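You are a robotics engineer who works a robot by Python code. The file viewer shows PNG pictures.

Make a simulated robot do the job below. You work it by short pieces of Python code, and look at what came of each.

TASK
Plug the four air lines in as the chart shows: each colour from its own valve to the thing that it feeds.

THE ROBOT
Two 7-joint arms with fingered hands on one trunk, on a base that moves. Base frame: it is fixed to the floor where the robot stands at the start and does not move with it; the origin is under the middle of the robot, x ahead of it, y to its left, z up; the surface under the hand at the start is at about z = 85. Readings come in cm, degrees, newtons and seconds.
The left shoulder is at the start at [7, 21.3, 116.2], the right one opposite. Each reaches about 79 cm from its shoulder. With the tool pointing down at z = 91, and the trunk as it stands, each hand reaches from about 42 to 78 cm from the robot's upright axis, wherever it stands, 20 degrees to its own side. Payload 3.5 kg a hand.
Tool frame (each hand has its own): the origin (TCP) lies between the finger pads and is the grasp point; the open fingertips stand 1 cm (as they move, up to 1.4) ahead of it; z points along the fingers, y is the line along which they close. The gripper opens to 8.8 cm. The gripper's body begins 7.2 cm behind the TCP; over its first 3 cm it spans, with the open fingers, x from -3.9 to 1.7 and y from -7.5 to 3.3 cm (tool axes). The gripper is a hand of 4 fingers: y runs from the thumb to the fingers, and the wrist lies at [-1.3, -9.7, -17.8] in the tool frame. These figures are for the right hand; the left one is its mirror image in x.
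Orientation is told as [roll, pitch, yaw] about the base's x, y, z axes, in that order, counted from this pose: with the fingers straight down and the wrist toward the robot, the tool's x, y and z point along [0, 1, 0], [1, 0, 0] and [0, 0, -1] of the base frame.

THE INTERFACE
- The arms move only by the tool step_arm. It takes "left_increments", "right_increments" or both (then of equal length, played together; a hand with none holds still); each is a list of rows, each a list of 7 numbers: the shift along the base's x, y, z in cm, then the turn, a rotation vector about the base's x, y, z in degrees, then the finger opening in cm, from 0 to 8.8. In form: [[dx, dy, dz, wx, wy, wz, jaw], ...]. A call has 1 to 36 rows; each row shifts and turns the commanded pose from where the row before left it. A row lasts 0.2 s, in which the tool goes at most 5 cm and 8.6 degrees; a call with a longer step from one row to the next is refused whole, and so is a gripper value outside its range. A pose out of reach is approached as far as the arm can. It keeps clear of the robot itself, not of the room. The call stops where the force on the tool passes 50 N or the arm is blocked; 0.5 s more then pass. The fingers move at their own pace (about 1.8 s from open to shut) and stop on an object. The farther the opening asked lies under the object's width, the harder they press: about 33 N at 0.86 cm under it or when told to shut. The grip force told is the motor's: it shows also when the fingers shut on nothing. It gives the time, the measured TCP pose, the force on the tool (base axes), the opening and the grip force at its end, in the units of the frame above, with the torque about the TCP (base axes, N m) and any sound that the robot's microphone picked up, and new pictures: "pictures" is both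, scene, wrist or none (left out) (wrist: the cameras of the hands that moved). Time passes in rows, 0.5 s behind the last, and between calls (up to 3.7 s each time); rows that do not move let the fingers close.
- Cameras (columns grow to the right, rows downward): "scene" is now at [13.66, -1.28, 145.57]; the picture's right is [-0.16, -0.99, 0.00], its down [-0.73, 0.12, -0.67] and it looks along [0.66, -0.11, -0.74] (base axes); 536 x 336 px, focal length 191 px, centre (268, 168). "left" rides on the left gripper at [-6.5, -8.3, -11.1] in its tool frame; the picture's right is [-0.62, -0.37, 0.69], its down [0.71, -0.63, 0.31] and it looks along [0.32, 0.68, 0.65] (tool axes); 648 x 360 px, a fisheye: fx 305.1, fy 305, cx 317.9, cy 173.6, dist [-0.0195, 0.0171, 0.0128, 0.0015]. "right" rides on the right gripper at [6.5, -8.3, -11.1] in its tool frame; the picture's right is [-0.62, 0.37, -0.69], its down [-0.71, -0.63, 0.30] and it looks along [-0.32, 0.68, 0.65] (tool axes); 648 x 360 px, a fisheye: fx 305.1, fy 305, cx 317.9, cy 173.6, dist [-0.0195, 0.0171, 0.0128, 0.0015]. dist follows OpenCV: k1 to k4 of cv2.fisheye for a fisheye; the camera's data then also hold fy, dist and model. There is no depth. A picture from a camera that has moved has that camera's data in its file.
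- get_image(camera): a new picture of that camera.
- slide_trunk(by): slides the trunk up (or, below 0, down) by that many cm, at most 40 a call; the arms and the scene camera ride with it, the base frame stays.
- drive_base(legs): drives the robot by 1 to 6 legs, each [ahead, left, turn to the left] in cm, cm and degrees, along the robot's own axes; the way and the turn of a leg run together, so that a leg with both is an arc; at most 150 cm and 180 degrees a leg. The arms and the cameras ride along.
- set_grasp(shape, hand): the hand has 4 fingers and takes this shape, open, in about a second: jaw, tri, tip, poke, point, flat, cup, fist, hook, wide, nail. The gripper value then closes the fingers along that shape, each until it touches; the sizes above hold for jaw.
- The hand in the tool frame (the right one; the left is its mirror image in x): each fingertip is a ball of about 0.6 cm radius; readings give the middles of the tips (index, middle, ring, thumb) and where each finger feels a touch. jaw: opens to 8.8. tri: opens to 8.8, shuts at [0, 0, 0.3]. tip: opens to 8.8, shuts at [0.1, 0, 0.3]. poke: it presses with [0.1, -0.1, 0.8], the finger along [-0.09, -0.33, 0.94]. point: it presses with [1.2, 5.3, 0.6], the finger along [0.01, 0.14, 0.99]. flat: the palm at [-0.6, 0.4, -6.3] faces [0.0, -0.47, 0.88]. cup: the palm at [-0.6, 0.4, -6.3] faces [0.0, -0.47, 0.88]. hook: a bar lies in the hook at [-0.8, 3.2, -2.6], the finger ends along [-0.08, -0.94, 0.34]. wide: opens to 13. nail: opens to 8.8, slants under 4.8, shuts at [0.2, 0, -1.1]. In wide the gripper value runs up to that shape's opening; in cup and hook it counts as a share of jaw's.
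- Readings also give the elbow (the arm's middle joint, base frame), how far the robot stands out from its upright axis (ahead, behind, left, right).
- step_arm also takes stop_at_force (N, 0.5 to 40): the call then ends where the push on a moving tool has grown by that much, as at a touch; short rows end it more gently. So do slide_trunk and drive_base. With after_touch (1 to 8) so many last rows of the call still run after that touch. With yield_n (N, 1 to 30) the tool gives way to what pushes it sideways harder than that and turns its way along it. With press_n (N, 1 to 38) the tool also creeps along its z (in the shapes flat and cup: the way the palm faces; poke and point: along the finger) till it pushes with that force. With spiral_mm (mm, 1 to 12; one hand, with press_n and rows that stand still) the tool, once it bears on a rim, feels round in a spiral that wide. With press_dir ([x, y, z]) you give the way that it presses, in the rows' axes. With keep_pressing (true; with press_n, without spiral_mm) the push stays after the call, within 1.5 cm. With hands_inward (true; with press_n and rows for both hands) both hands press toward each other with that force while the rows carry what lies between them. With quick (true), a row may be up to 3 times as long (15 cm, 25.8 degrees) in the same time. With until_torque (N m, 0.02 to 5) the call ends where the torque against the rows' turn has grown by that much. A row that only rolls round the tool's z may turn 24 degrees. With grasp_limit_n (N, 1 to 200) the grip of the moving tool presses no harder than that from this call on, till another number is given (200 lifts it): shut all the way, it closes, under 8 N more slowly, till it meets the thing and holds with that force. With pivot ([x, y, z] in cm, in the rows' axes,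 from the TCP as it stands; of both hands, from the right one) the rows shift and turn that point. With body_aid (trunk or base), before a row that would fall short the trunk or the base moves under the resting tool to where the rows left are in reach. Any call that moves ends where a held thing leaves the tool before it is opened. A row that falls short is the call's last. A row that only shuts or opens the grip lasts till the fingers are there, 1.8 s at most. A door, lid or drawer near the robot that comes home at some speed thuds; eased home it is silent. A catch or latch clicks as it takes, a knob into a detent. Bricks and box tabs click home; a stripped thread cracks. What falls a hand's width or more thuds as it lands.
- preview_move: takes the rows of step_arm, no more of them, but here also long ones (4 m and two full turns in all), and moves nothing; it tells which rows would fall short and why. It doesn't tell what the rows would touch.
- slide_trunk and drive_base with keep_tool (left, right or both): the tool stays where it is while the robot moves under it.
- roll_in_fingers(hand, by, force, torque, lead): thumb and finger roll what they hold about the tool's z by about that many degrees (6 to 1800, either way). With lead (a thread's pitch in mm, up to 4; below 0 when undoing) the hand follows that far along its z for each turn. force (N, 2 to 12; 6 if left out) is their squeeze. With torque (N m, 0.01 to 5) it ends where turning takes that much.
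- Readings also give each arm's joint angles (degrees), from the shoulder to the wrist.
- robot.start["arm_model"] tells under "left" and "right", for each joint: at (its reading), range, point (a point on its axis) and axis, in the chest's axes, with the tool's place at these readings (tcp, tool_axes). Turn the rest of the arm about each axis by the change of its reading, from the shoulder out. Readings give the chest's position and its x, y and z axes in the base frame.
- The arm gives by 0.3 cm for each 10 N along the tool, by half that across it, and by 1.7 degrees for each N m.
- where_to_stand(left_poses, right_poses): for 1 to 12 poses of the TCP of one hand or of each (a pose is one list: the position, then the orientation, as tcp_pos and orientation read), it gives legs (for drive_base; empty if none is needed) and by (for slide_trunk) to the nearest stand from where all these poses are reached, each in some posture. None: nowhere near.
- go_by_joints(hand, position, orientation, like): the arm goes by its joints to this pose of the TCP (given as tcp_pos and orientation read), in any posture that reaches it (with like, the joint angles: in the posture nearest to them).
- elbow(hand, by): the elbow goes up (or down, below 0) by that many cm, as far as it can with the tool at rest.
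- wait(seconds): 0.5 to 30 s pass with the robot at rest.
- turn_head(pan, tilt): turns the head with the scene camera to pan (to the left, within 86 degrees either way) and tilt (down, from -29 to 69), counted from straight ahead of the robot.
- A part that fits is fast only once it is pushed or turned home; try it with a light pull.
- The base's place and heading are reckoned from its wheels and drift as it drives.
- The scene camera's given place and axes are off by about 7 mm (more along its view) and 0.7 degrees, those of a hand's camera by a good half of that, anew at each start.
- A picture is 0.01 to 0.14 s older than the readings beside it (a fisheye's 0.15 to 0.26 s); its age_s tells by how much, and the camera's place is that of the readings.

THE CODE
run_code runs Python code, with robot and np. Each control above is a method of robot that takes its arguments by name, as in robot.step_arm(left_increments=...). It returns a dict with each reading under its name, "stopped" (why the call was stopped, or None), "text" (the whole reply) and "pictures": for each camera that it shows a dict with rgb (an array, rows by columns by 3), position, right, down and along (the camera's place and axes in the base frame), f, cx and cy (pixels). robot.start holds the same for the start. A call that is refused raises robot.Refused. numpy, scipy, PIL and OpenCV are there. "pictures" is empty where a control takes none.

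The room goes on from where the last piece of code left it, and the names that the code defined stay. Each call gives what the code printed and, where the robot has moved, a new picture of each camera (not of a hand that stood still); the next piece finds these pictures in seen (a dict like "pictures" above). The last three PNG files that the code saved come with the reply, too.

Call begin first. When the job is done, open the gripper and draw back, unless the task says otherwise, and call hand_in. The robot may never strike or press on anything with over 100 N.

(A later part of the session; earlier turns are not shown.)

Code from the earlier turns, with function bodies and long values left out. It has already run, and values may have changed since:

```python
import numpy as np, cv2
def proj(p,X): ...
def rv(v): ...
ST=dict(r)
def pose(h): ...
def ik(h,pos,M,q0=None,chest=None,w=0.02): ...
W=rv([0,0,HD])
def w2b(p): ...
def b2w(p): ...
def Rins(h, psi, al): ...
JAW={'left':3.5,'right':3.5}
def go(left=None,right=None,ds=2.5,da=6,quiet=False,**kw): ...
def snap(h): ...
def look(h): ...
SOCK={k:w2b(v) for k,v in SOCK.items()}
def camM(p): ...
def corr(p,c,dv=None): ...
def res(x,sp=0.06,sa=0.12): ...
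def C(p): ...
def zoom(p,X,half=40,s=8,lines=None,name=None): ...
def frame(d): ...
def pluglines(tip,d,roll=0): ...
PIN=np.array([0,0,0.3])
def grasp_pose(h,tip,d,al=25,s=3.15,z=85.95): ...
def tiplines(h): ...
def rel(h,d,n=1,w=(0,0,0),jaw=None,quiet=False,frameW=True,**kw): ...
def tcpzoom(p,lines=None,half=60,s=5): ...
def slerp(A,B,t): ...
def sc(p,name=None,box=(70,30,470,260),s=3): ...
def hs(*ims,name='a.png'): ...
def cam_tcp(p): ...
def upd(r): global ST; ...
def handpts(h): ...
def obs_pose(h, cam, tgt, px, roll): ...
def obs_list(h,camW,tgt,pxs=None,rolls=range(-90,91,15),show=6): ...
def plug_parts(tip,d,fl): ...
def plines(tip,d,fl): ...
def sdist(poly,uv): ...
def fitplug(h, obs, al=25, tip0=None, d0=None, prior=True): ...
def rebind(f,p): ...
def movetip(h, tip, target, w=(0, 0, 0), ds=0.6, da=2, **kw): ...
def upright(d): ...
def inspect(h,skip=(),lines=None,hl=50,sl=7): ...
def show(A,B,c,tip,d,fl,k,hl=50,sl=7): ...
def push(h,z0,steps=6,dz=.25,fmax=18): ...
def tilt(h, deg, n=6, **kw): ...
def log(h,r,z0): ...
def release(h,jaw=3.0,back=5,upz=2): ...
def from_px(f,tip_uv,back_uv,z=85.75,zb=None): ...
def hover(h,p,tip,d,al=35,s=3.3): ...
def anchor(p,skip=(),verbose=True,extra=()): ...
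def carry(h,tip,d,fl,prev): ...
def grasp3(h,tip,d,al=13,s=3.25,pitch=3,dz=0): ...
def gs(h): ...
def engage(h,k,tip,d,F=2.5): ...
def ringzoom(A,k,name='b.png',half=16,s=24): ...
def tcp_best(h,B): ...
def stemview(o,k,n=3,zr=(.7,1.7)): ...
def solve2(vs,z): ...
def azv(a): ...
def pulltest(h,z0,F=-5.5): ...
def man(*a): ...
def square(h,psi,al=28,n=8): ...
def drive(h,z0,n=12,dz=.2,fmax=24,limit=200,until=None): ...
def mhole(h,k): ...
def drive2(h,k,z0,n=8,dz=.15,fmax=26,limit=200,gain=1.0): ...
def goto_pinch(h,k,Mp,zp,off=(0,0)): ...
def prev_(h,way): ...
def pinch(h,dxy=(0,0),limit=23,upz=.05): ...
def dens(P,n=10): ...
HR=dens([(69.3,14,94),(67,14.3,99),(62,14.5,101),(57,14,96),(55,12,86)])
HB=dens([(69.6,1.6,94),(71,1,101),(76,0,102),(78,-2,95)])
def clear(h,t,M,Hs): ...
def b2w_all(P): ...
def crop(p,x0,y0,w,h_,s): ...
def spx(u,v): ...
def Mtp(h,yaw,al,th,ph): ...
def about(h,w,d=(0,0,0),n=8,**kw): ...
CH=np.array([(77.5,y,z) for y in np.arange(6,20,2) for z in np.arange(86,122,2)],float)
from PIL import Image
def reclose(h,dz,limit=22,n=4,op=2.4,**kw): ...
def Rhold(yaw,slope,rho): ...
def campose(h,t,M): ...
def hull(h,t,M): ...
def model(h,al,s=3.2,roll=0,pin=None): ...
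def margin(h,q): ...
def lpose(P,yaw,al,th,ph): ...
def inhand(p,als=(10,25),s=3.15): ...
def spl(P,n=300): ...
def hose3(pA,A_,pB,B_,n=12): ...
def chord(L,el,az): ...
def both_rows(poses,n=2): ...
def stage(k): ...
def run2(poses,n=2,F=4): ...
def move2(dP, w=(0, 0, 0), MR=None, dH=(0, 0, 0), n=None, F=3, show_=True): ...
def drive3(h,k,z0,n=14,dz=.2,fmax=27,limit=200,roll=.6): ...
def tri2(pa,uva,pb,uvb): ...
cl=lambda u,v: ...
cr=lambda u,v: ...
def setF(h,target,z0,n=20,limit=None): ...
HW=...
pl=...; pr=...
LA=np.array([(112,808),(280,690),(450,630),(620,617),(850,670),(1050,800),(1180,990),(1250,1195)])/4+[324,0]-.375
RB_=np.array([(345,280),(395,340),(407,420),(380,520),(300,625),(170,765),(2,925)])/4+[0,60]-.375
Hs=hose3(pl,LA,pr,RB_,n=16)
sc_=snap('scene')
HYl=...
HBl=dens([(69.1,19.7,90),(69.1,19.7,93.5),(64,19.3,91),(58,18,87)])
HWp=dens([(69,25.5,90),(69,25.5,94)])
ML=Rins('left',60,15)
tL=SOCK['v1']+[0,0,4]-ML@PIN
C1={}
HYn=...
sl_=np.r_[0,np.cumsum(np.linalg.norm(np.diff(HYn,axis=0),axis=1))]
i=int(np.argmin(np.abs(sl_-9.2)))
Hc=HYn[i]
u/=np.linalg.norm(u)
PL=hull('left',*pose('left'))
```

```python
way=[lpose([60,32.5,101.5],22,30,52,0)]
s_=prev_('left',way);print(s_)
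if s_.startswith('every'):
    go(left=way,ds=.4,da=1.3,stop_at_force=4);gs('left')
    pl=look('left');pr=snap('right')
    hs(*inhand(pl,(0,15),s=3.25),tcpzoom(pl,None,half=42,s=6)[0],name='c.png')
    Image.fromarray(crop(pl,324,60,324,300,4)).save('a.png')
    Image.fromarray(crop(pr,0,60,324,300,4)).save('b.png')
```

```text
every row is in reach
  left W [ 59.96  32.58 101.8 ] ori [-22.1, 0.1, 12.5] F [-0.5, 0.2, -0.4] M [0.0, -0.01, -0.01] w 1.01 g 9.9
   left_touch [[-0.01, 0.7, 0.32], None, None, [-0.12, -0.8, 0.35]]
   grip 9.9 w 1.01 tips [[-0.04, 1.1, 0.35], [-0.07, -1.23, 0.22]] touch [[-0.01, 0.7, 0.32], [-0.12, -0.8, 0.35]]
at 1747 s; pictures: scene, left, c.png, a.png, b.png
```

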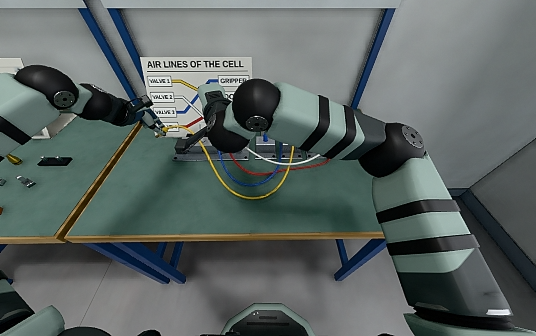

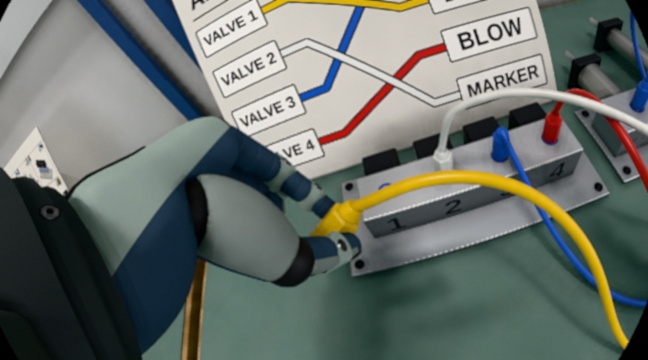

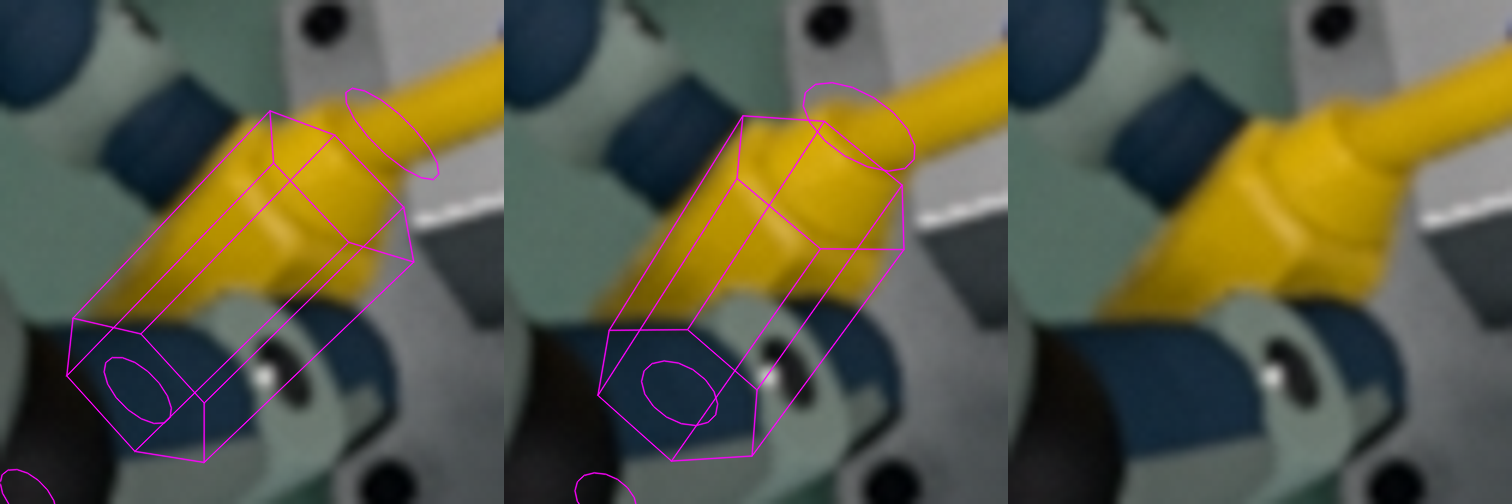

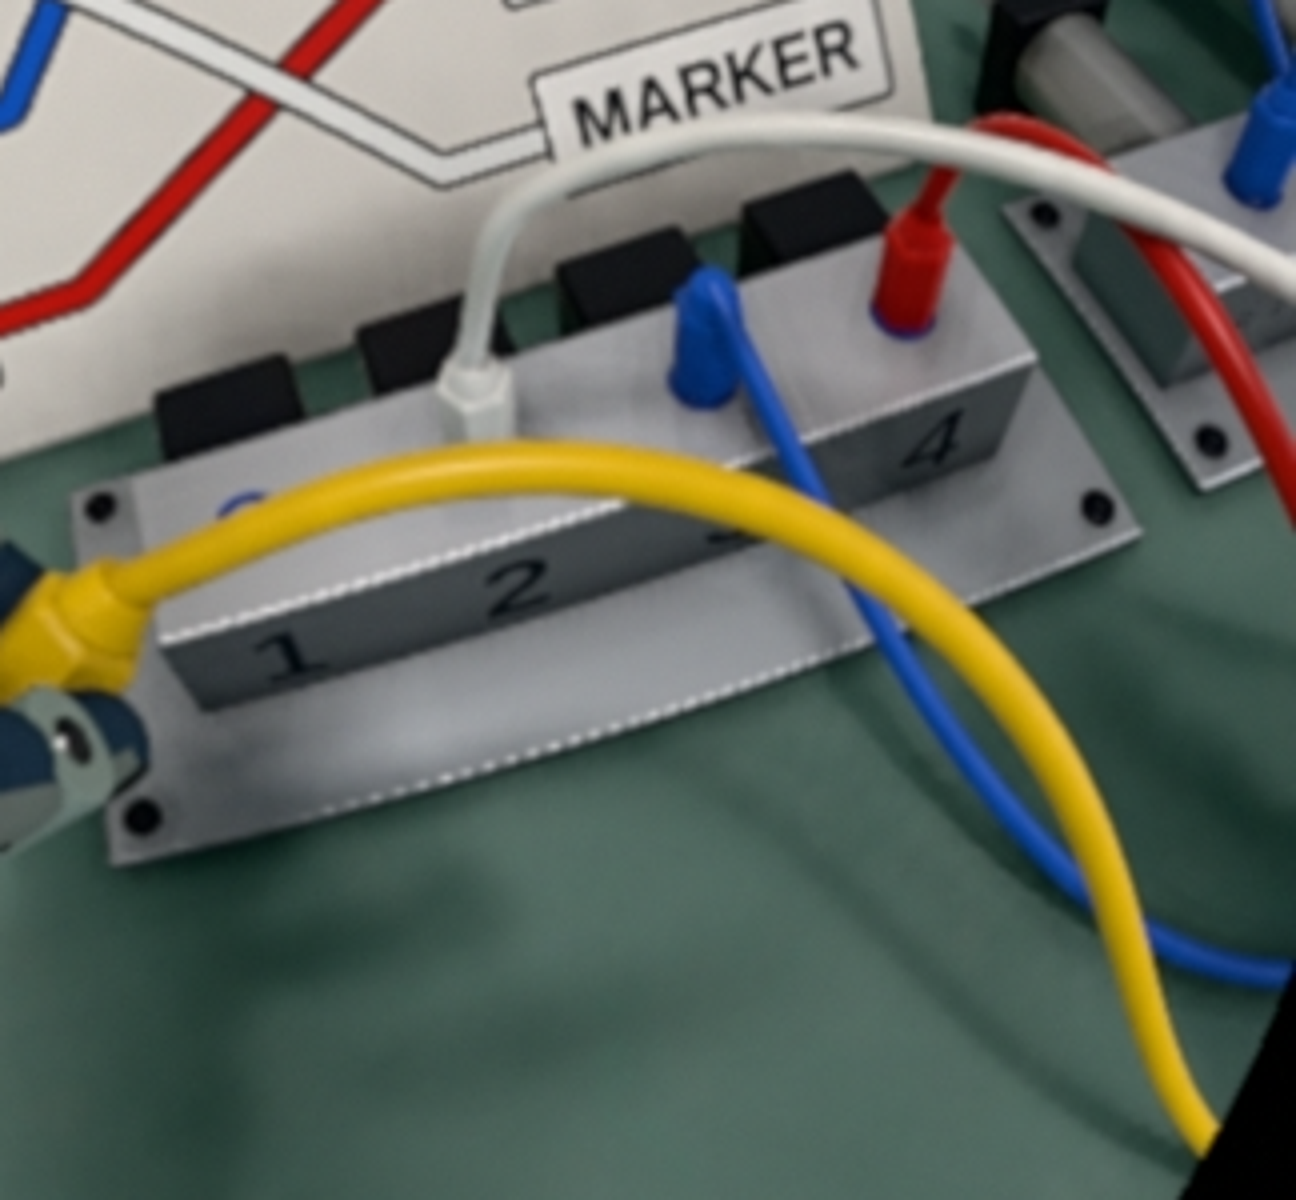

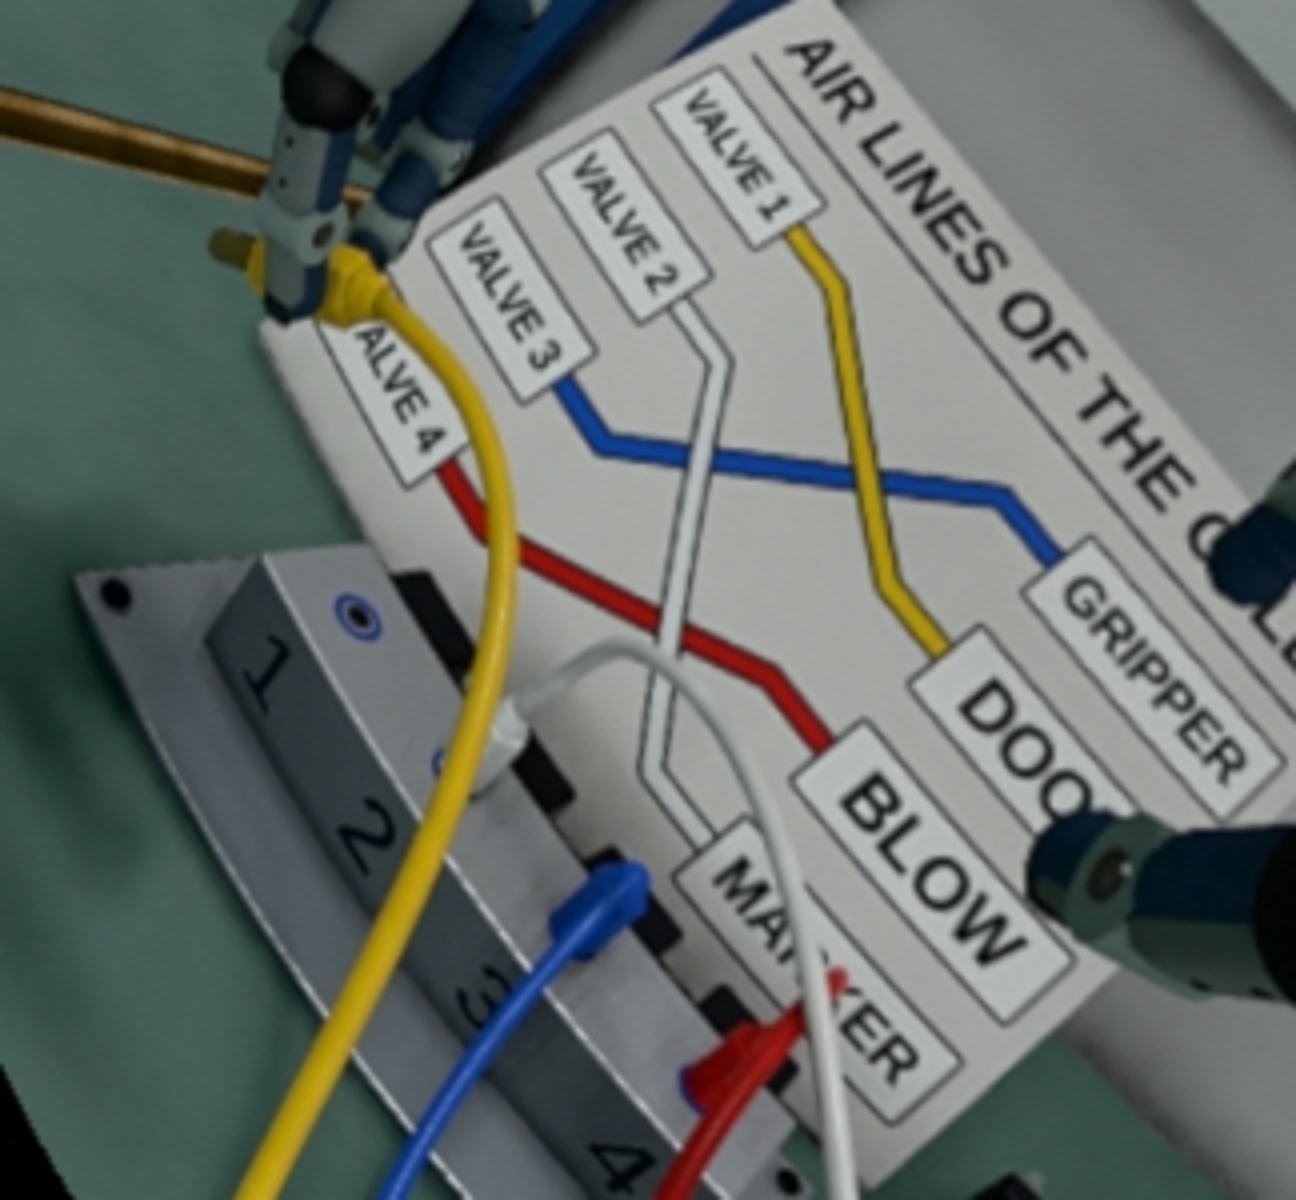

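```python
LA=np.array([(122,590),(300,510),(480,470),(650,475),(820,530),(980,655),(1090,830),(1160,1050)])/4+[324,60]-.375
RB_=np.array([(380,298),(460,380),(498,480),(500,610),(465,770),(390,940),(310,1090),(255,1195)])/4+[0,60]-.375
Hs=hose3(pl,LA,pr,RB_,n=18);print(Hs.round(2))
```

```text
[[ 60.32  31.29 102.29   0.05]
 [ 60.28  30.28 102.72   0.01]
 [ 60.25  29.34 103.01   0.01]
 [ 60.19  28.44 103.18   0.02]
 [ 60.11  27.56 103.21   0.  ]
 [ 59.97  26.69 103.19   0.  ]
 [ 64.82  24.24  94.83   0.  ]
 [ 61.65  23.99  99.12   0.  ]
 [ 59.38  23.99 102.1    0.03]
 [ 58.41  23.56 102.77   0.03]
 [ 57.04  23.71 104.36   0.  ]
 [ 56.04  23.82 105.38   0.  ]
 [ 56.96  20.97 100.07   0.  ]
 [ 56.18  20.3   99.2    0.  ]
 [ 53.99  24.19 106.93   0.01]
 [ 54.36  19.01  97.     0.01]
 [ 53.29  18.26  95.48   0.  ]
 [ 52.61  24.53 107.52   0.01]]
at 1747 s; pictures: none, as the robot has not moved
```

```python
HYn=spl([(60.3,31.3,102.3),(60.22,29.0,103.05),(59.95,26.7,103.15),(59.2,24.2,102.5),(58.15,22.45,101.45),(56.96,20.97,100.07),(54.36,19,97),(52,17.3,93.5)],80)
sl_=np.r_[0,np.cumsum(np.linalg.norm(np.diff(HYn,axis=0),axis=1))]
i=int(np.argmin(np.abs(sl_-9.4)));Hc=HYn[i];u=HYn[i-2]-HYn[i+2];u/=np.linalg.norm(u);print(Hc,u)
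PL=hull('left',*pose('left'))
MR1=Rhold(4,-18,48); tR1=w2b(Hc)-MR1@[0,0,-1.3]
print(((W@u)@MR1).round(2),ik('right',tR1,MR1),clear('right',tR1,MR1,[PL,HR,HW,HYn[i+22:]]))
t0,M0=pose('right')
way=[(w2b([54,17,109]),slerp(M0,MR1,.5)),(tR1-MR1[:,2]*5.3,MR1)]
for (a_,b_) in [((t0,M0),way[0]),(way[0],way[1])]:
    for k in (0,.5,1): print(clear('right',a_[0]+(b_[0]-a_[0])*k,slerp(a_[1],b_[1],k),[PL,HR,HW,HYn]),end=' ')
s_=prev_('right',way+[(tR1,MR1)]);print(s_)
if s_.startswith('every'):
    JAW['right']=4.2
    go(right=way,ds=1,da=3,stop_at_force=4);gs('left')
    pl=look('left');pr=snap('right')
    hb=[np.array([w2b(x) for x in HYn])]
    hs(zoom(pr,w2b(Hc),110,3,hb)[0],zoom(pl,w2b(Hc),110,3,hb)[0])
```

```text
[ 58.33  22.71 101.65] [0.49 0.71 0.51]
[0.8  0.56 0.21] (array([ 84.84, -16.79,  87.93,  68.01,  -0.22,  79.25, -70.54]), np.float64(0.0026910179418776015)) [7.1, 5.7, 6.0, 4.0]
[10.0, 12.3, 13.4, 12.6] [9.1, 11.4, 12.7, 10.9] [8.4, 10.8, 12.2, 9.3] [8.4, 10.8, 12.2, 9.3] [7.1, 9.7, 11.0, 6.0] [6.4, 9.2, 9.9, 3.0] every row is in reach
  right W [ 55.55  21.6  103.96] ori [25.9, -44.9, -24.6] F [0.7, 0.4, -0.6] M [0.03, 0.01, 0.01] w 3.98 g 0.1
   left_touch [[-0.06, 0.64, 0.27], None, None, [-0.08, -0.82, 0.31]]
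   grip 9.4 w 1.06 tips [[0.06, 0.99, 0.39], [-0.03, -1.16, 0.17]] touch [[-0.06, 0.64, 0.27], [-0.08, -0.82, 0.31]]
at 1753 s; pictures: scene, right, a.png
```

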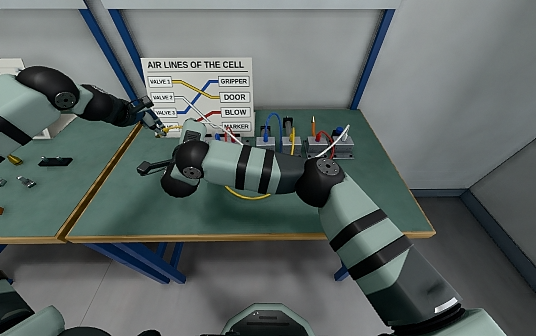

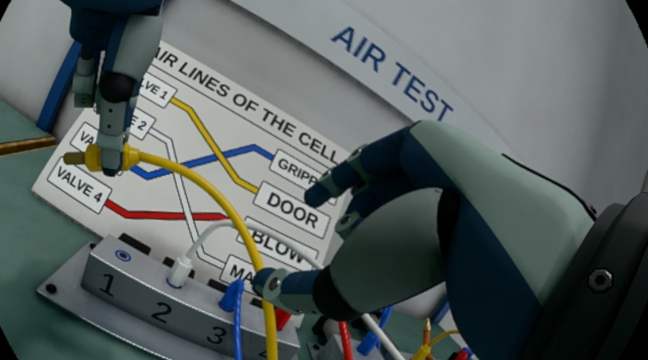

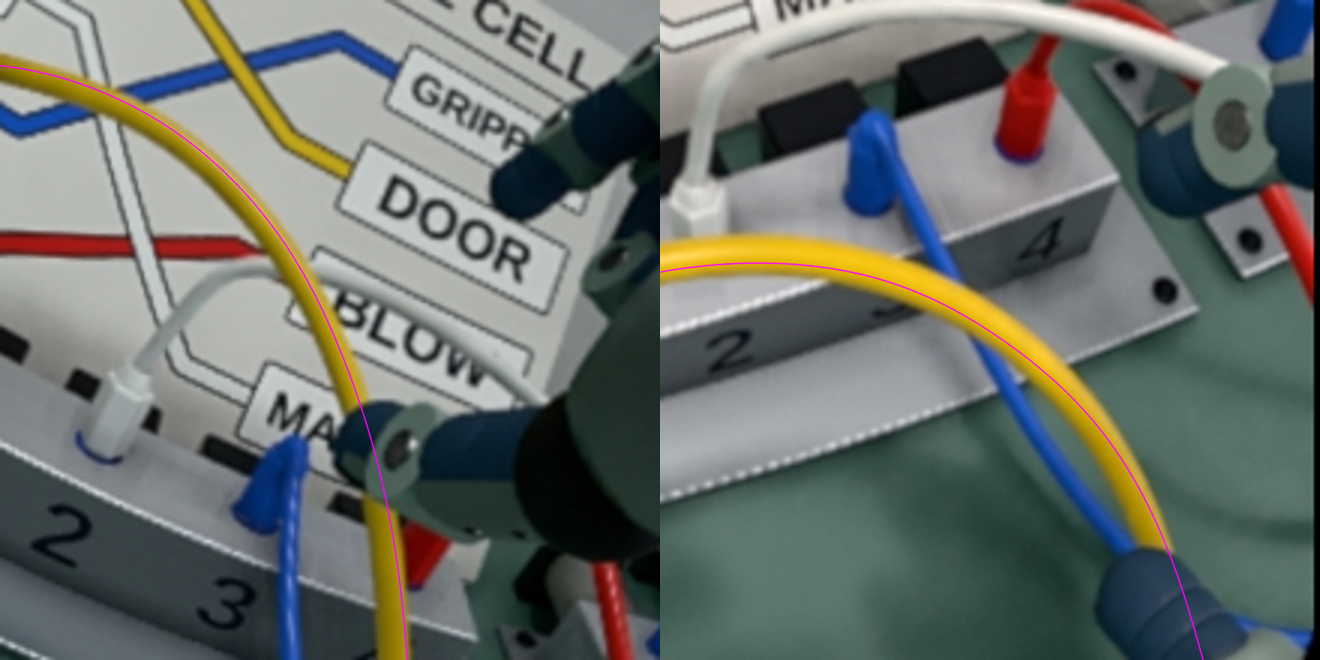

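```python
go(right=(tR1,MR1),ds=.5,da=3,stop_at_force=3)
pr=look('right');i1=tcpzoom(pr,None,half=60,s=5)[0]
print(ST.get('right_touch'))
for j in (2.0,1.0,0.15):
    rel('right',[0,0,0],2,jaw=j,quiet=True,grasp_limit_n=4)
upd(robot.wait(seconds=1));gs('right');gs('left')
pr=snap('right');pl=snap('left')
hs(i1,tcpzoom(pr,None,half=60,s=5)[0],zoom(pl,w2b(Hc),75,4)[0])
```

```text
right W [ 59.33  23.23 100.99] ori [25.8, -44.9, -24.5] F [0.1, 0.0, -0.4] M [-0.01, 0.03, -0.02] w 3.98 g 0.0
   left_touch [[-0.03, 0.62, 0.3], None, None, [-0.11, -0.81, 0.31]]
None
   grip 3.7 w 0.0 tips [[0.1, 0.77, 0.41], [-0.12, -0.42, 0.36]] touch []
   grip 9.5 w 0.88 tips [[0.04, 1.2, 0.37], [-0.06, -1.26, 0.3]] touch [[0.02, 0.69, 0.28], [-0.13, -0.83, 0.28]]
at 1761 s; pictures: scene, right, a.png
```

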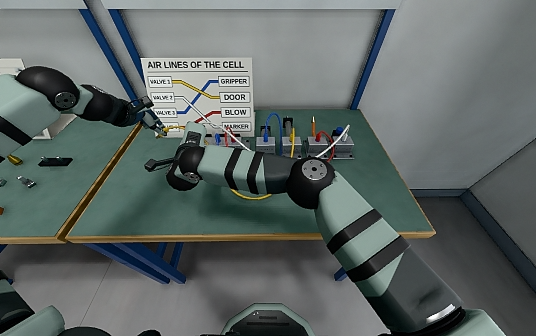

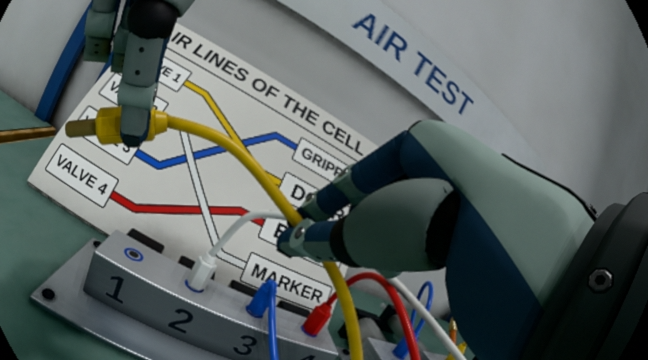

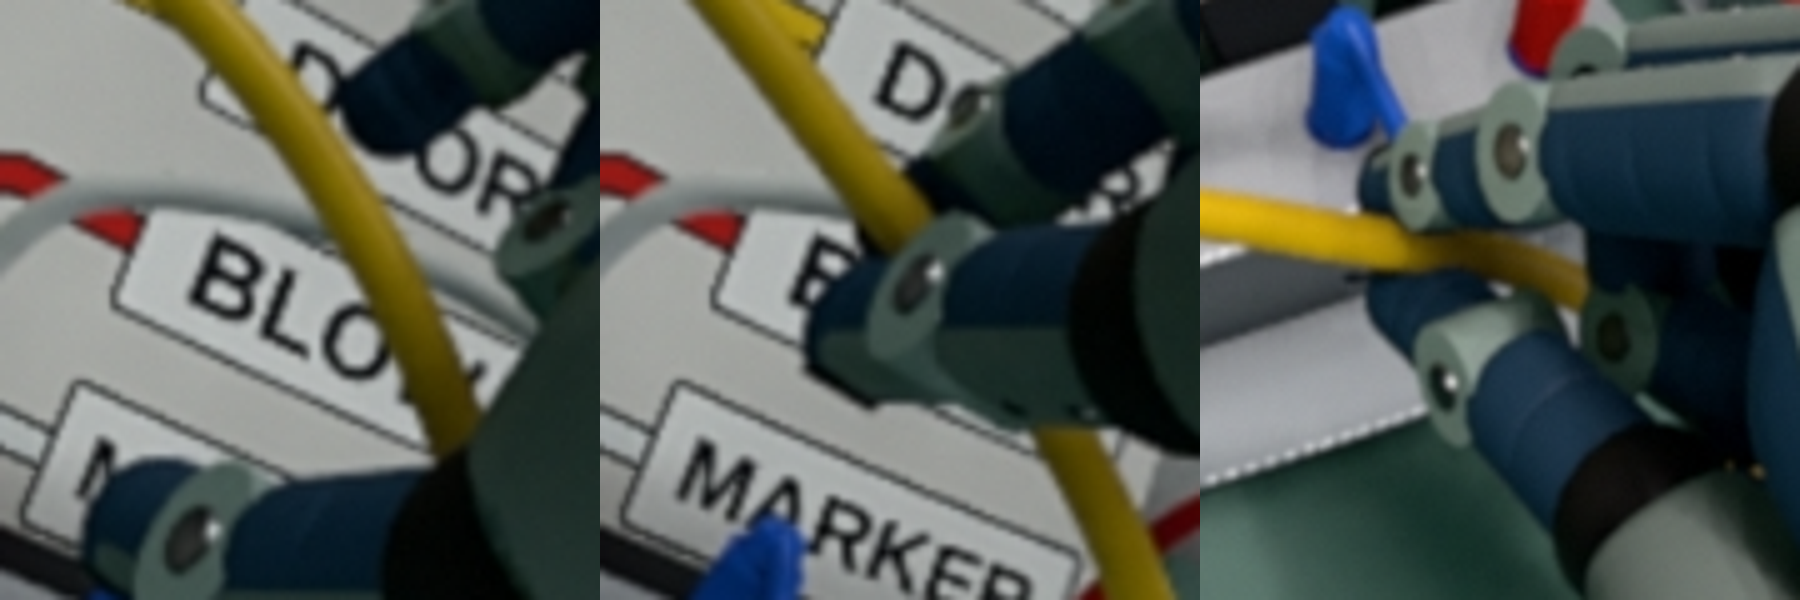

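```python
VEE=np.array([0,.1,-.8])
for psi in (70,):
  ML=Rins('left',psi,18); tL=SOCK['v1']+[0,0,4]-ML@PIN; PL=hull('left',tL,ML)
  for Hh_ in ([66.5,28.4,104.1],[67.3,27.7,104.0],[65.5,28.8,104.1]):
    for yaw,sl,rho in ((28,25,48),(38,25,46),(50,25,46),(38,15,50)):
        M2=Rhold(yaw,sl,rho); t2=w2b(Hh_)-M2@VEE; q,e=ik('right',t2,M2,q0=np.array([98,-18,80,30,10,10,-100.])); c_=campose('right',t2,M2); v=(SOCK['v1']-c_['position'])@W
        print(psi,Hh_,yaw,sl,rho,'az',round(np.degrees(np.arctan2(v[1],v[0]))),'el',round(np.degrees(np.arcsin(-v[2]/np.linalg.norm(v)))),'px',proj(c_,SOCK['v1']).round(),'e',round(e,2),q[1].round(),clear('right',t2,M2,[PL,HW,HR]))
```

```text
70 [66.5, 28.4, 104.1] 28 25 48 az 12 el 35 px [ 84. 251.] e 1.68 -23.0 [7.8, 4.5, 8.0]
70 [66.5, 28.4, 104.1] 38 25 46 az 20 el 35 px [ 94. 254.] e 0.62 -23.0 [7.8, 4.3, 6.9]
70 [66.5, 28.4, 104.1] 50 25 46 az 30 el 34 px [100. 263.] e 0.06 -23.0 [7.8, 4.0, 5.9]
70 [66.5, 28.4, 104.1] 38 15 50 az 20 el 35 px [105. 294.] e 0.05 -23.0 [8.1, 4.5, 5.7]
70 [67.3, 27.7, 104.0] 28 25 48 az 15 el 35 px [ 76. 238.] e 1.53 -23.0 [8.6, 3.6, 7.2]
70 [67.3, 27.7, 104.0] 38 25 46 az 23 el 35 px [ 86. 240.] e 0.55 -23.0 [8.7, 3.4, 6.2]
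70 [67.3, 27.7, 104.0] 50 25 46 az 33 el 35 px [ 94. 248.] e 0.12 -23.0 [8.6, 3.2, 5.5]
70 [67.3, 27.7, 104.0] 38 15 50 az 23 el 36 px [ 95. 283.] e 0.02 -23.0 [8.4, 3.6, 4.9]
70 [65.5, 28.8, 104.1] 28 25 48 az 10 el 33 px [ 94. 257.] e 1.53 -23.0 [7.0, 5.3, 8.8]
70 [65.5, 28.8, 104.1] 38 25 46 az 18 el 34 px [103. 262.] e 0.38 -23.0 [7.1, 5.1, 7.5]
70 [65.5, 28.8, 104.1] 50 25 46 az 27 el 33 px [108. 273.] e 0.01 -22.0 [7.0, 4.8, 6.2]
70 [65.5, 28.8, 104.1] 38 15 50 az 18 el 34 px [116. 301.] e 0.01 -22.0 [8.0, 5.3, 6.3]
at 1761 s; pictures: none, as the robot has not moved
```

```python
tl0,ML0=pose('left');P0=b2w(tl0+ML0@PIN); tr0,MRa=pose('right');H0=b2w(tr0+MRa@VEE)
c0=H0-P0;L0=np.linalg.norm(c0);el0=np.degrees(np.arcsin(c0[2]/L0));az0=np.degrees(np.arctan2(c0[1],c0[0]));print(P0,c0,L0,el0,az0)
def stage(k):
    P=P0+(np.array([68.3,30.6,97.5])-P0)*k; ML=slerp(ML0,Rins('left',70,25),k)
    kk=k**.8
    Hh=P+chord(L0+(10.7-L0)*min(1,kk*1.5),el0+(75-el0)*kk,az0+(-122-az0)*k); MR=slerp(MRa,Rhold(42,22,52),kk)
    return (w2b(P)-ML@PIN,ML),(w2b(Hh)-MR@VEE,MR)
for k in np.linspace(0,1,7):
    l_,r_=stage(k);q,e=ik('right',*r_);ql,el_=ik('left',*l_)
    print(round(k,2),b2w(r_[0]).round(1),clear('right',*r_,[hull('left',*l_),HW,HR,CH]),q.round(),round(e,2),round(el_,2))
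r=run2([stage(k) for k in np.linspace(0,.45,11)[1:]],2)
pl=look('left');hs(*inhand(pl,(5,20),s=3.25),tcpzoom(pl,None,half=42,s=6)[0],name='c.png')
```

```text
[ 60.   32.5 101.5] [-1.26 -9.54  0.01] 9.618396794388474 0.046853105037237636 -97.52860253544813
0.0 [ 59.3  23.2 100.9] [7.0, 6.1, 5.8, 16.9] [ 85. -17.  88.  68.  -0.  79. -70.] 0.0 0.0
0.17 [ 60.   23.1 103.3] [6.1, 6.9, 7.7, 16.4] [ 89. -12.  87.  73.   2.  71. -75.] 0.0 0.0
0.33 [ 60.9  23.6 104.9] [5.8, 7.1, 8.9, 15.9] [ 97. -11.  82.  72.  12.  61. -67.] 0.01 0.0
0.5 [ 62.1  24.5 106.2] [5.7, 7.3, 9.4, 15.0] [ 97. -10.  82.  69.   6.  52. -79.] 0.01 0.0
0.67 [ 63.6  25.7 107. ] [5.7, 7.1, 8.9, 14.1] [ 98. -12.  81.  62.   4.  41. -85.] 0.01 0.0
0.83 [ 65.3  27.1 107.3] [6.2, 6.8, 8.2, 13.4] [ 97. -15.  82.  51.   3.  29. -93.] 0.0 0.0
1.0 [ 67.4  28.5 107.3] [6.9, 6.8, 8.2, 13.1] [ 96. -23.  80.  33.   2.  13. -98.] 0.01 0.0
  left W [63.71 31.7  99.93] ori [-41.2, 0.1, 11.8] F [0.2, -1.0, 1.0] M [0.05, -0.03, -0.05] w 0.88 g 9.1
  right W [ 61.63  24.22 105.99] ori [-5.5, -53.5, 19.6] F [0.6, -0.2, -1.0] M [0.01, 0.01, -0.05] w 0.0 g 4.3
   left_touch [[0.02, 0.76, 0.32], None, None, [-0.06, -0.8, 0.36]]
   grip 9.1 w 0.88 tips [[-0.05, 0.99, 0.47], [-0.06, -1.26, 0.3]] touch [[0.02, 0.76, 0.32], [-0.06, -0.8, 0.36]]
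   grip 4.3 w 0.0 tips [[0.1, 0.77, 0.41], [0.0, -0.41, 0.29]] touch []
at 1767 s; pictures: scene, right, left, c.png
```

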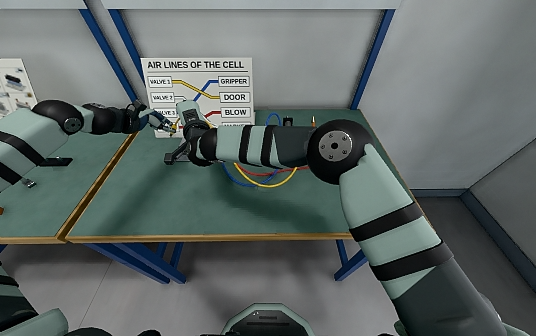

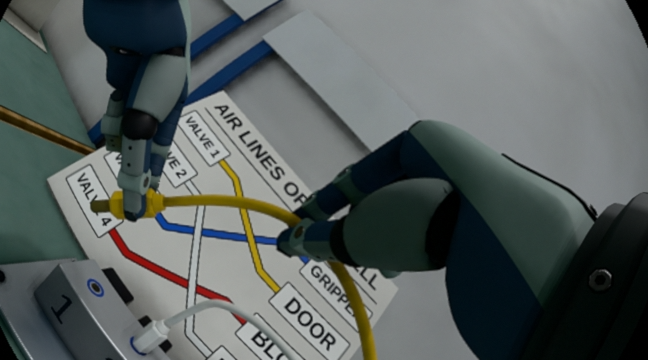

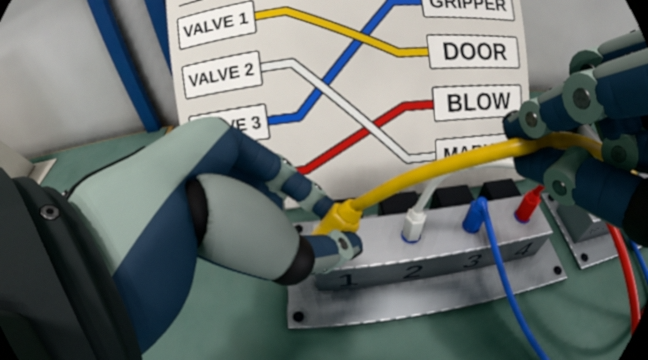

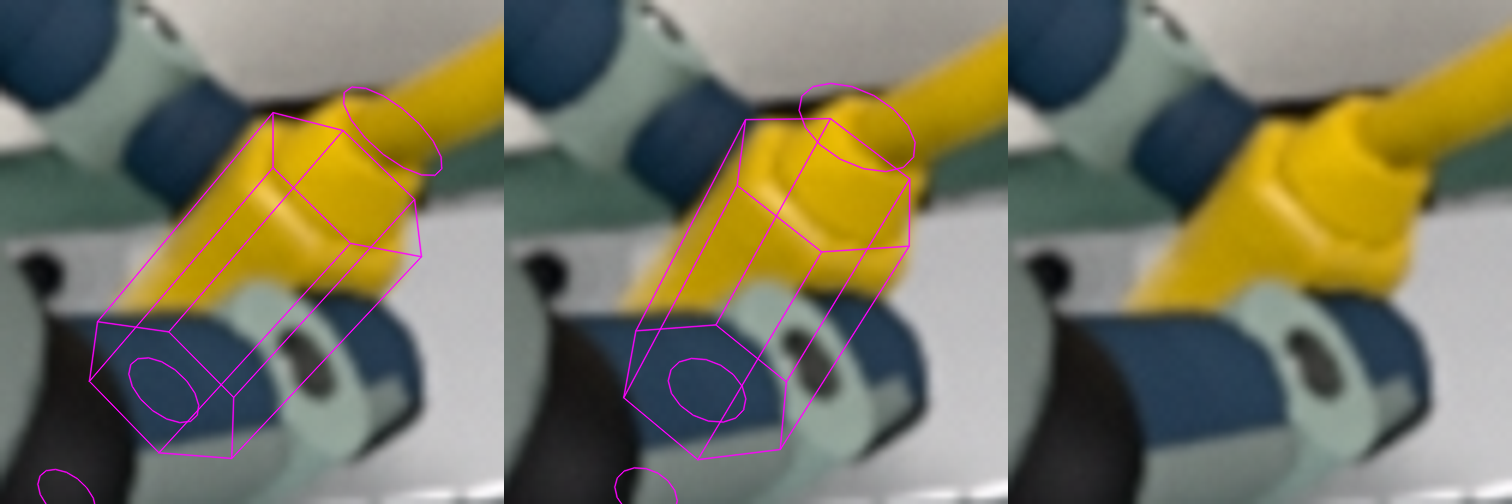

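```python
r=run2([stage(k) for k in np.linspace(.45,1,14)[1:]],2)
A,B,f1,f2,c=inspect('left',hl=40,sl=8)
```

```text
left W [68.37 30.96 97.63] ori [-65.1, -0.1, 10.9] F [-1.4, 0.5, 1.6] M [-0.02, -0.02, 0.0] w 1.05 g 9.9
  right W [ 67.46  28.58 106.91] ori [-32.9, -46.9, 57.6] F [-0.3, -0.2, -1.8] M [0.0, 0.03, -0.04] w 0.0 g 4.0
   left_touch [[-0.03, 0.83, 0.34], None, None, [-0.18, -0.67, 0.23]]
   grip 9.9 w 1.05 tips [[0.06, 1.06, 0.32], [-0.11, -1.17, 0.2]] touch [[-0.03, 0.83, 0.34], [-0.18, -0.67, 0.23]]
   grip 4.0 w 0.0 tips [[0.1, 0.77, 0.41], [0.0, -0.41, 0.29]] touch []
anchor right [('v1', [0.5, 0.2], 0.63)] corr [-0.02  0.01 -0.01  0.01  0.02  0.  ]
anchor left [] corr [0. 0. 0. 0. 0. 0.]
at 1774 s; pictures: scene, right, left, a.png
```

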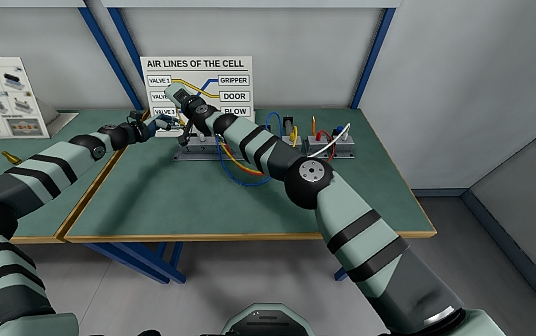

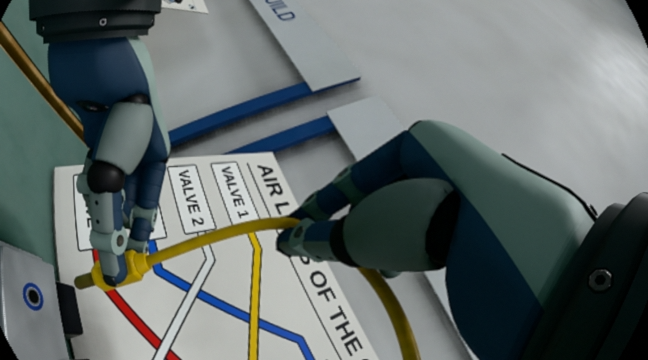

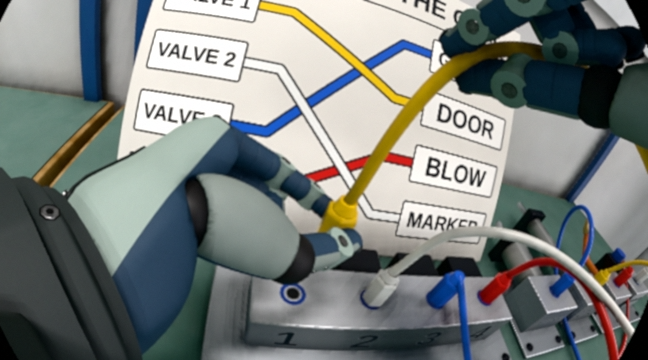

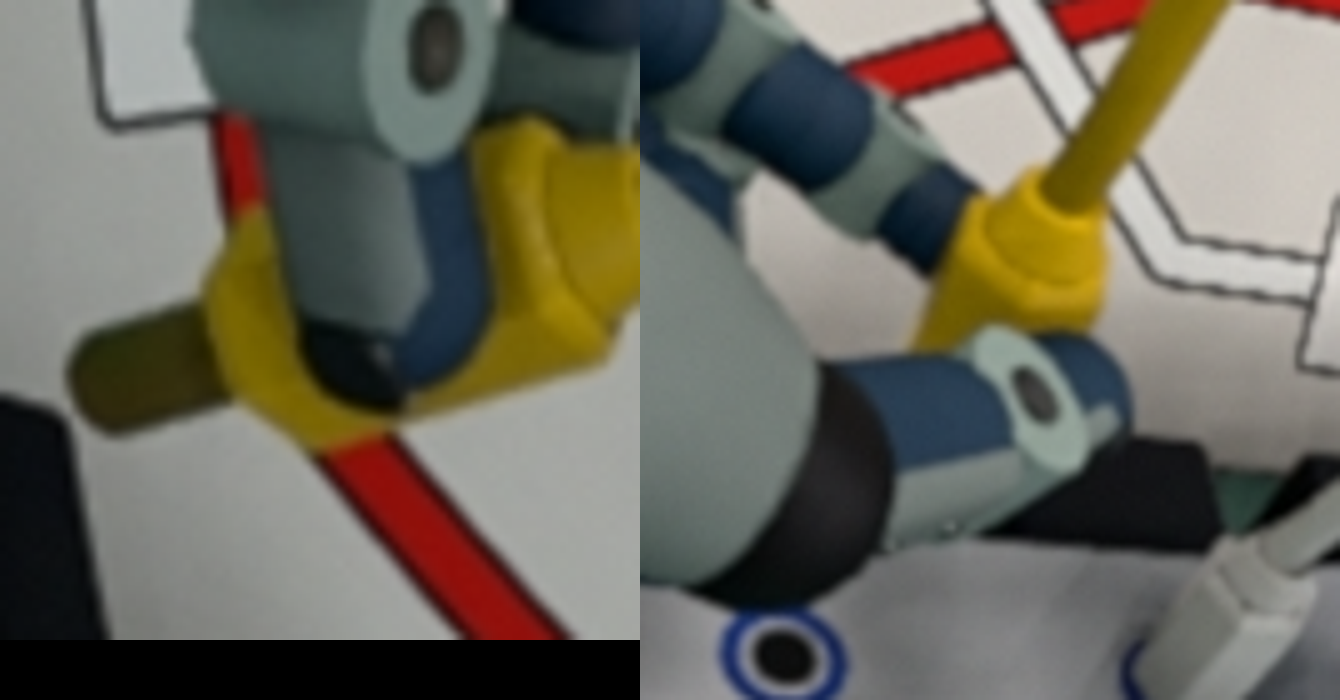

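```python
pB,u_,v_=f2(145,657)
B2=anchor(B,extra=[('v1',(u_,v_))])
def reb(f,P_): return lambda u,v:(P_,)+tuple(f(u,v)[1:])
f2b=reb(f2,B2)
tip,d,fl=fitplug('left',[(f1,'tip',100,383),(f1,'stem',150,313),(f1,'stem',175,420),(f1,'hex',320,453),(f1,'hex',470,402),(f1,'hex',600,358),(f1,'hex',245,213),(f1,'hex',528,118),(f1,'hex',204,290),
  (f2b,'col',430,198),(f2b,'hex',335,200),(f2b,'hex',272,345),(f2b,'hex',467,270),(f2b,'hex',455,330)],al=20)
t,M=pose('left');c=t+M@PIN+[0,0,-.6]
hs(zoom(A,c,45,7,plines(tip,d,fl))[0],zoom(B2,c+[0,0,.7],45,7,plines(tip,d,fl))[0])
```

```text
anchor left [('v1', [0.1, -0.7], 1.0)] corr [-0.04  0.01 -0.02  0.    0.01  0.  ]
tip W [68.41 30.87 94.2 ] dir W [-0.01  0.04 -1.  ] tilt 2.5 | tool tip [3.05 0.   1.51] dir [ 0.93 -0.    0.38] sd [0.09 0.03 0.05 0.02 0.01]
  res [-0.3  1.8 -3.2 -0.9 -1.2 -0.3  0.4 -0.3  0.8  1.5  0.3 -1.7 -0.4  1.8  3.  -0.6 -0.1 -0.2 -0.  -0. ]
at 1774 s; pictures: a.png
```

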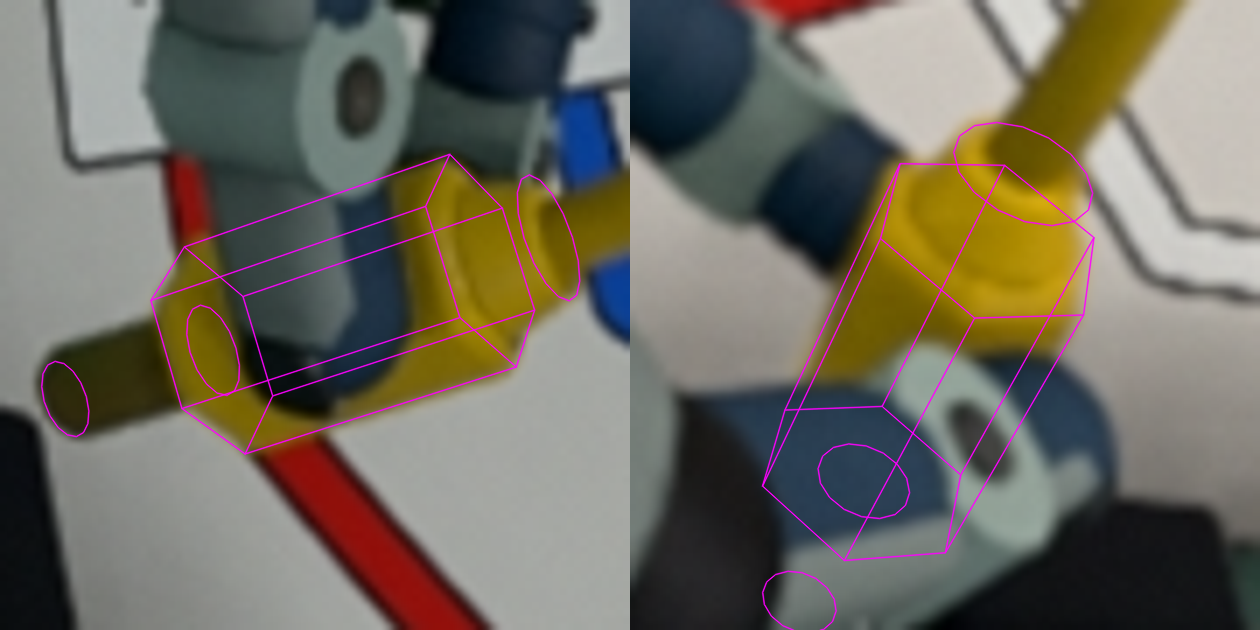

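```python
t,M=pose('left');P=t+M@PIN;w=upright(d)
tgt=SOCK['v1']+[0,0,1.0]; dP=tgt+rv(w)@(P-tip)-P; print(dP@W,w@W)
r=move2(dP,w,Rhold(48,22,54),dH=W@[-.3,-.75,-.55])
if r is not None:
    upd(robot.wait(seconds=.5));vb=stemview('right','v1',zr=(1.1,1.6))
    hs(vb['im'],tcpzoom(snap('left'),None,half=35,s=7)[0])
```

```text
[ 0.35  0.64 -3.25] [-2.38 -0.84  0.  ]
  left W [68.6  31.58 94.17] ori [-67.6, -0.2, 10.9] F [-0.4, -0.1, -0.9] M [-0.02, 0.02, 0.01] w 0.99 g 9.6
  right W [ 67.6   28.54 103.33] ori [-34.6, -48.7, 66.0] F [0.2, -1.0, -0.1] M [-0.01, -0.02, -0.03] w 0.0 g 4.3
   left_touch [[-0.02, 0.72, 0.29], None, None, [-0.12, -0.75, 0.25]]
   grip 9.6 w 0.99 tips [[-0.07, 1.14, 0.35], [-0.08, -1.17, 0.18]] touch [[-0.02, 0.72, 0.29], [-0.12, -0.75, 0.25]]
 view az 31 el 34 ring -0.028 1.48 stem at z=1.1 0.043 lean 0.1
at 1781 s; pictures: scene, right, left, a.png
```

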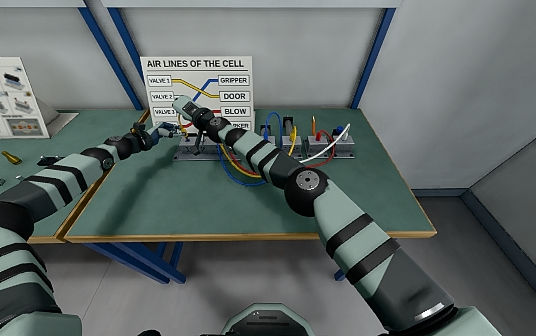

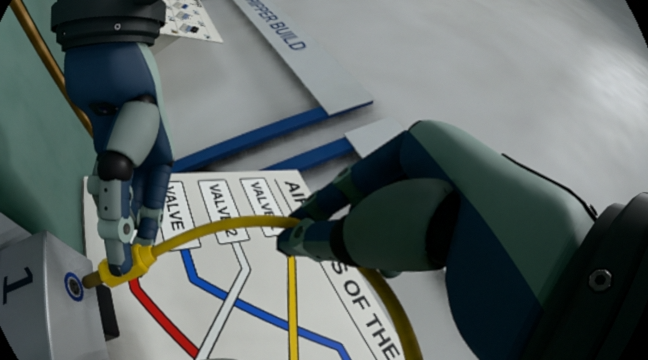

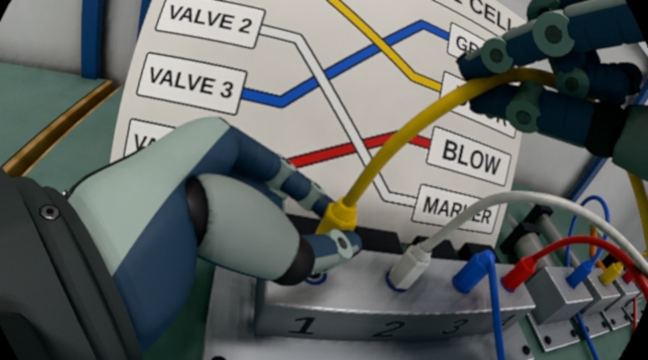

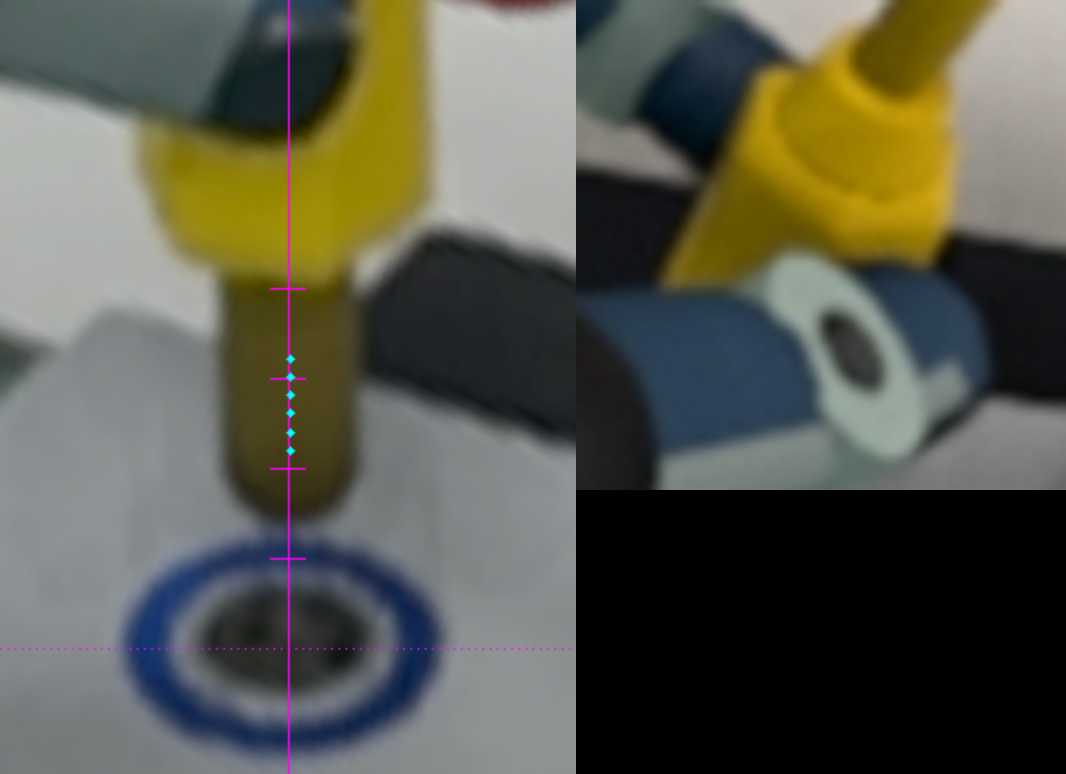

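```python
r=move2([0,0,-.4],n=4)
upd(robot.wait(seconds=.5));vb=stemview('right','v1',zr=(.8,1.4))
own0=tcpzoom(snap('left'),None,half=35,s=7)[0]
r=None
for yw,rh in ((24,58),(28,58),(32,58)):
    r=move2([0,0,0],MR=Rhold(yw,20,rh))
    if r is not None: break
upd(robot.wait(seconds=.5));va=stemview('right','v1',zr=(.8,1.4))
own1=tcpzoom(snap('left'),None,half=35,s=7)[0]
hs(own0,own1,name='c.png');hs(va['im'],vb['im'])
```

```text
left W [68.64 31.47 93.93] ori [-67.6, -0.2, 10.9] F [0.6, -0.9, -0.8] M [0.0, -0.01, 0.0] w 0.98 g 9.5
  right W [ 67.46  28.56 102.96] ori [-34.6, -48.7, 65.9] F [0.4, 0.0, 1.1] M [0.05, -0.03, -0.02] w 0.0 g 4.0
   left_touch [[-0.02, 0.72, 0.28], None, None, [-0.07, -0.82, 0.22]]
   grip 9.5 w 0.98 tips [[0.05, 1.13, 0.39], [-0.08, -1.17, 0.18]] touch [[-0.02, 0.72, 0.28], [-0.07, -0.82, 0.22]]
 view az 32 el 33 ring 0.075 1.48 stem at z=0.8 0.102 lean -2.9
  left W [68.61 31.65 94.02] ori [-67.6, -0.2, 10.9] F [1.1, -0.5, 0.3] M [0.04, -0.01, -0.01] w 0.98 g 9.6
  right W [ 67.25  27.86 102.95] ori [-34.8, -51.4, 49.6] F [0.2, 0.1, 0.1] M [0.0, 0.0, -0.04] w 0.0 g 4.7
   left_touch [[0.07, 0.6, 0.27], None, None, [-0.15, -0.83, 0.23]]
   grip 9.6 w 0.98 tips [[0.05, 1.13, 0.39], [-0.08, -1.17, 0.18]] touch [[0.07, 0.6, 0.27], [-0.15, -0.83, 0.23]]
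 view az 19 el 32 ring 0.087 1.46 stem at z=0.8 -0.307 lean 6.0
at 1787 s; pictures: scene, right, left, c.png, a.png
```

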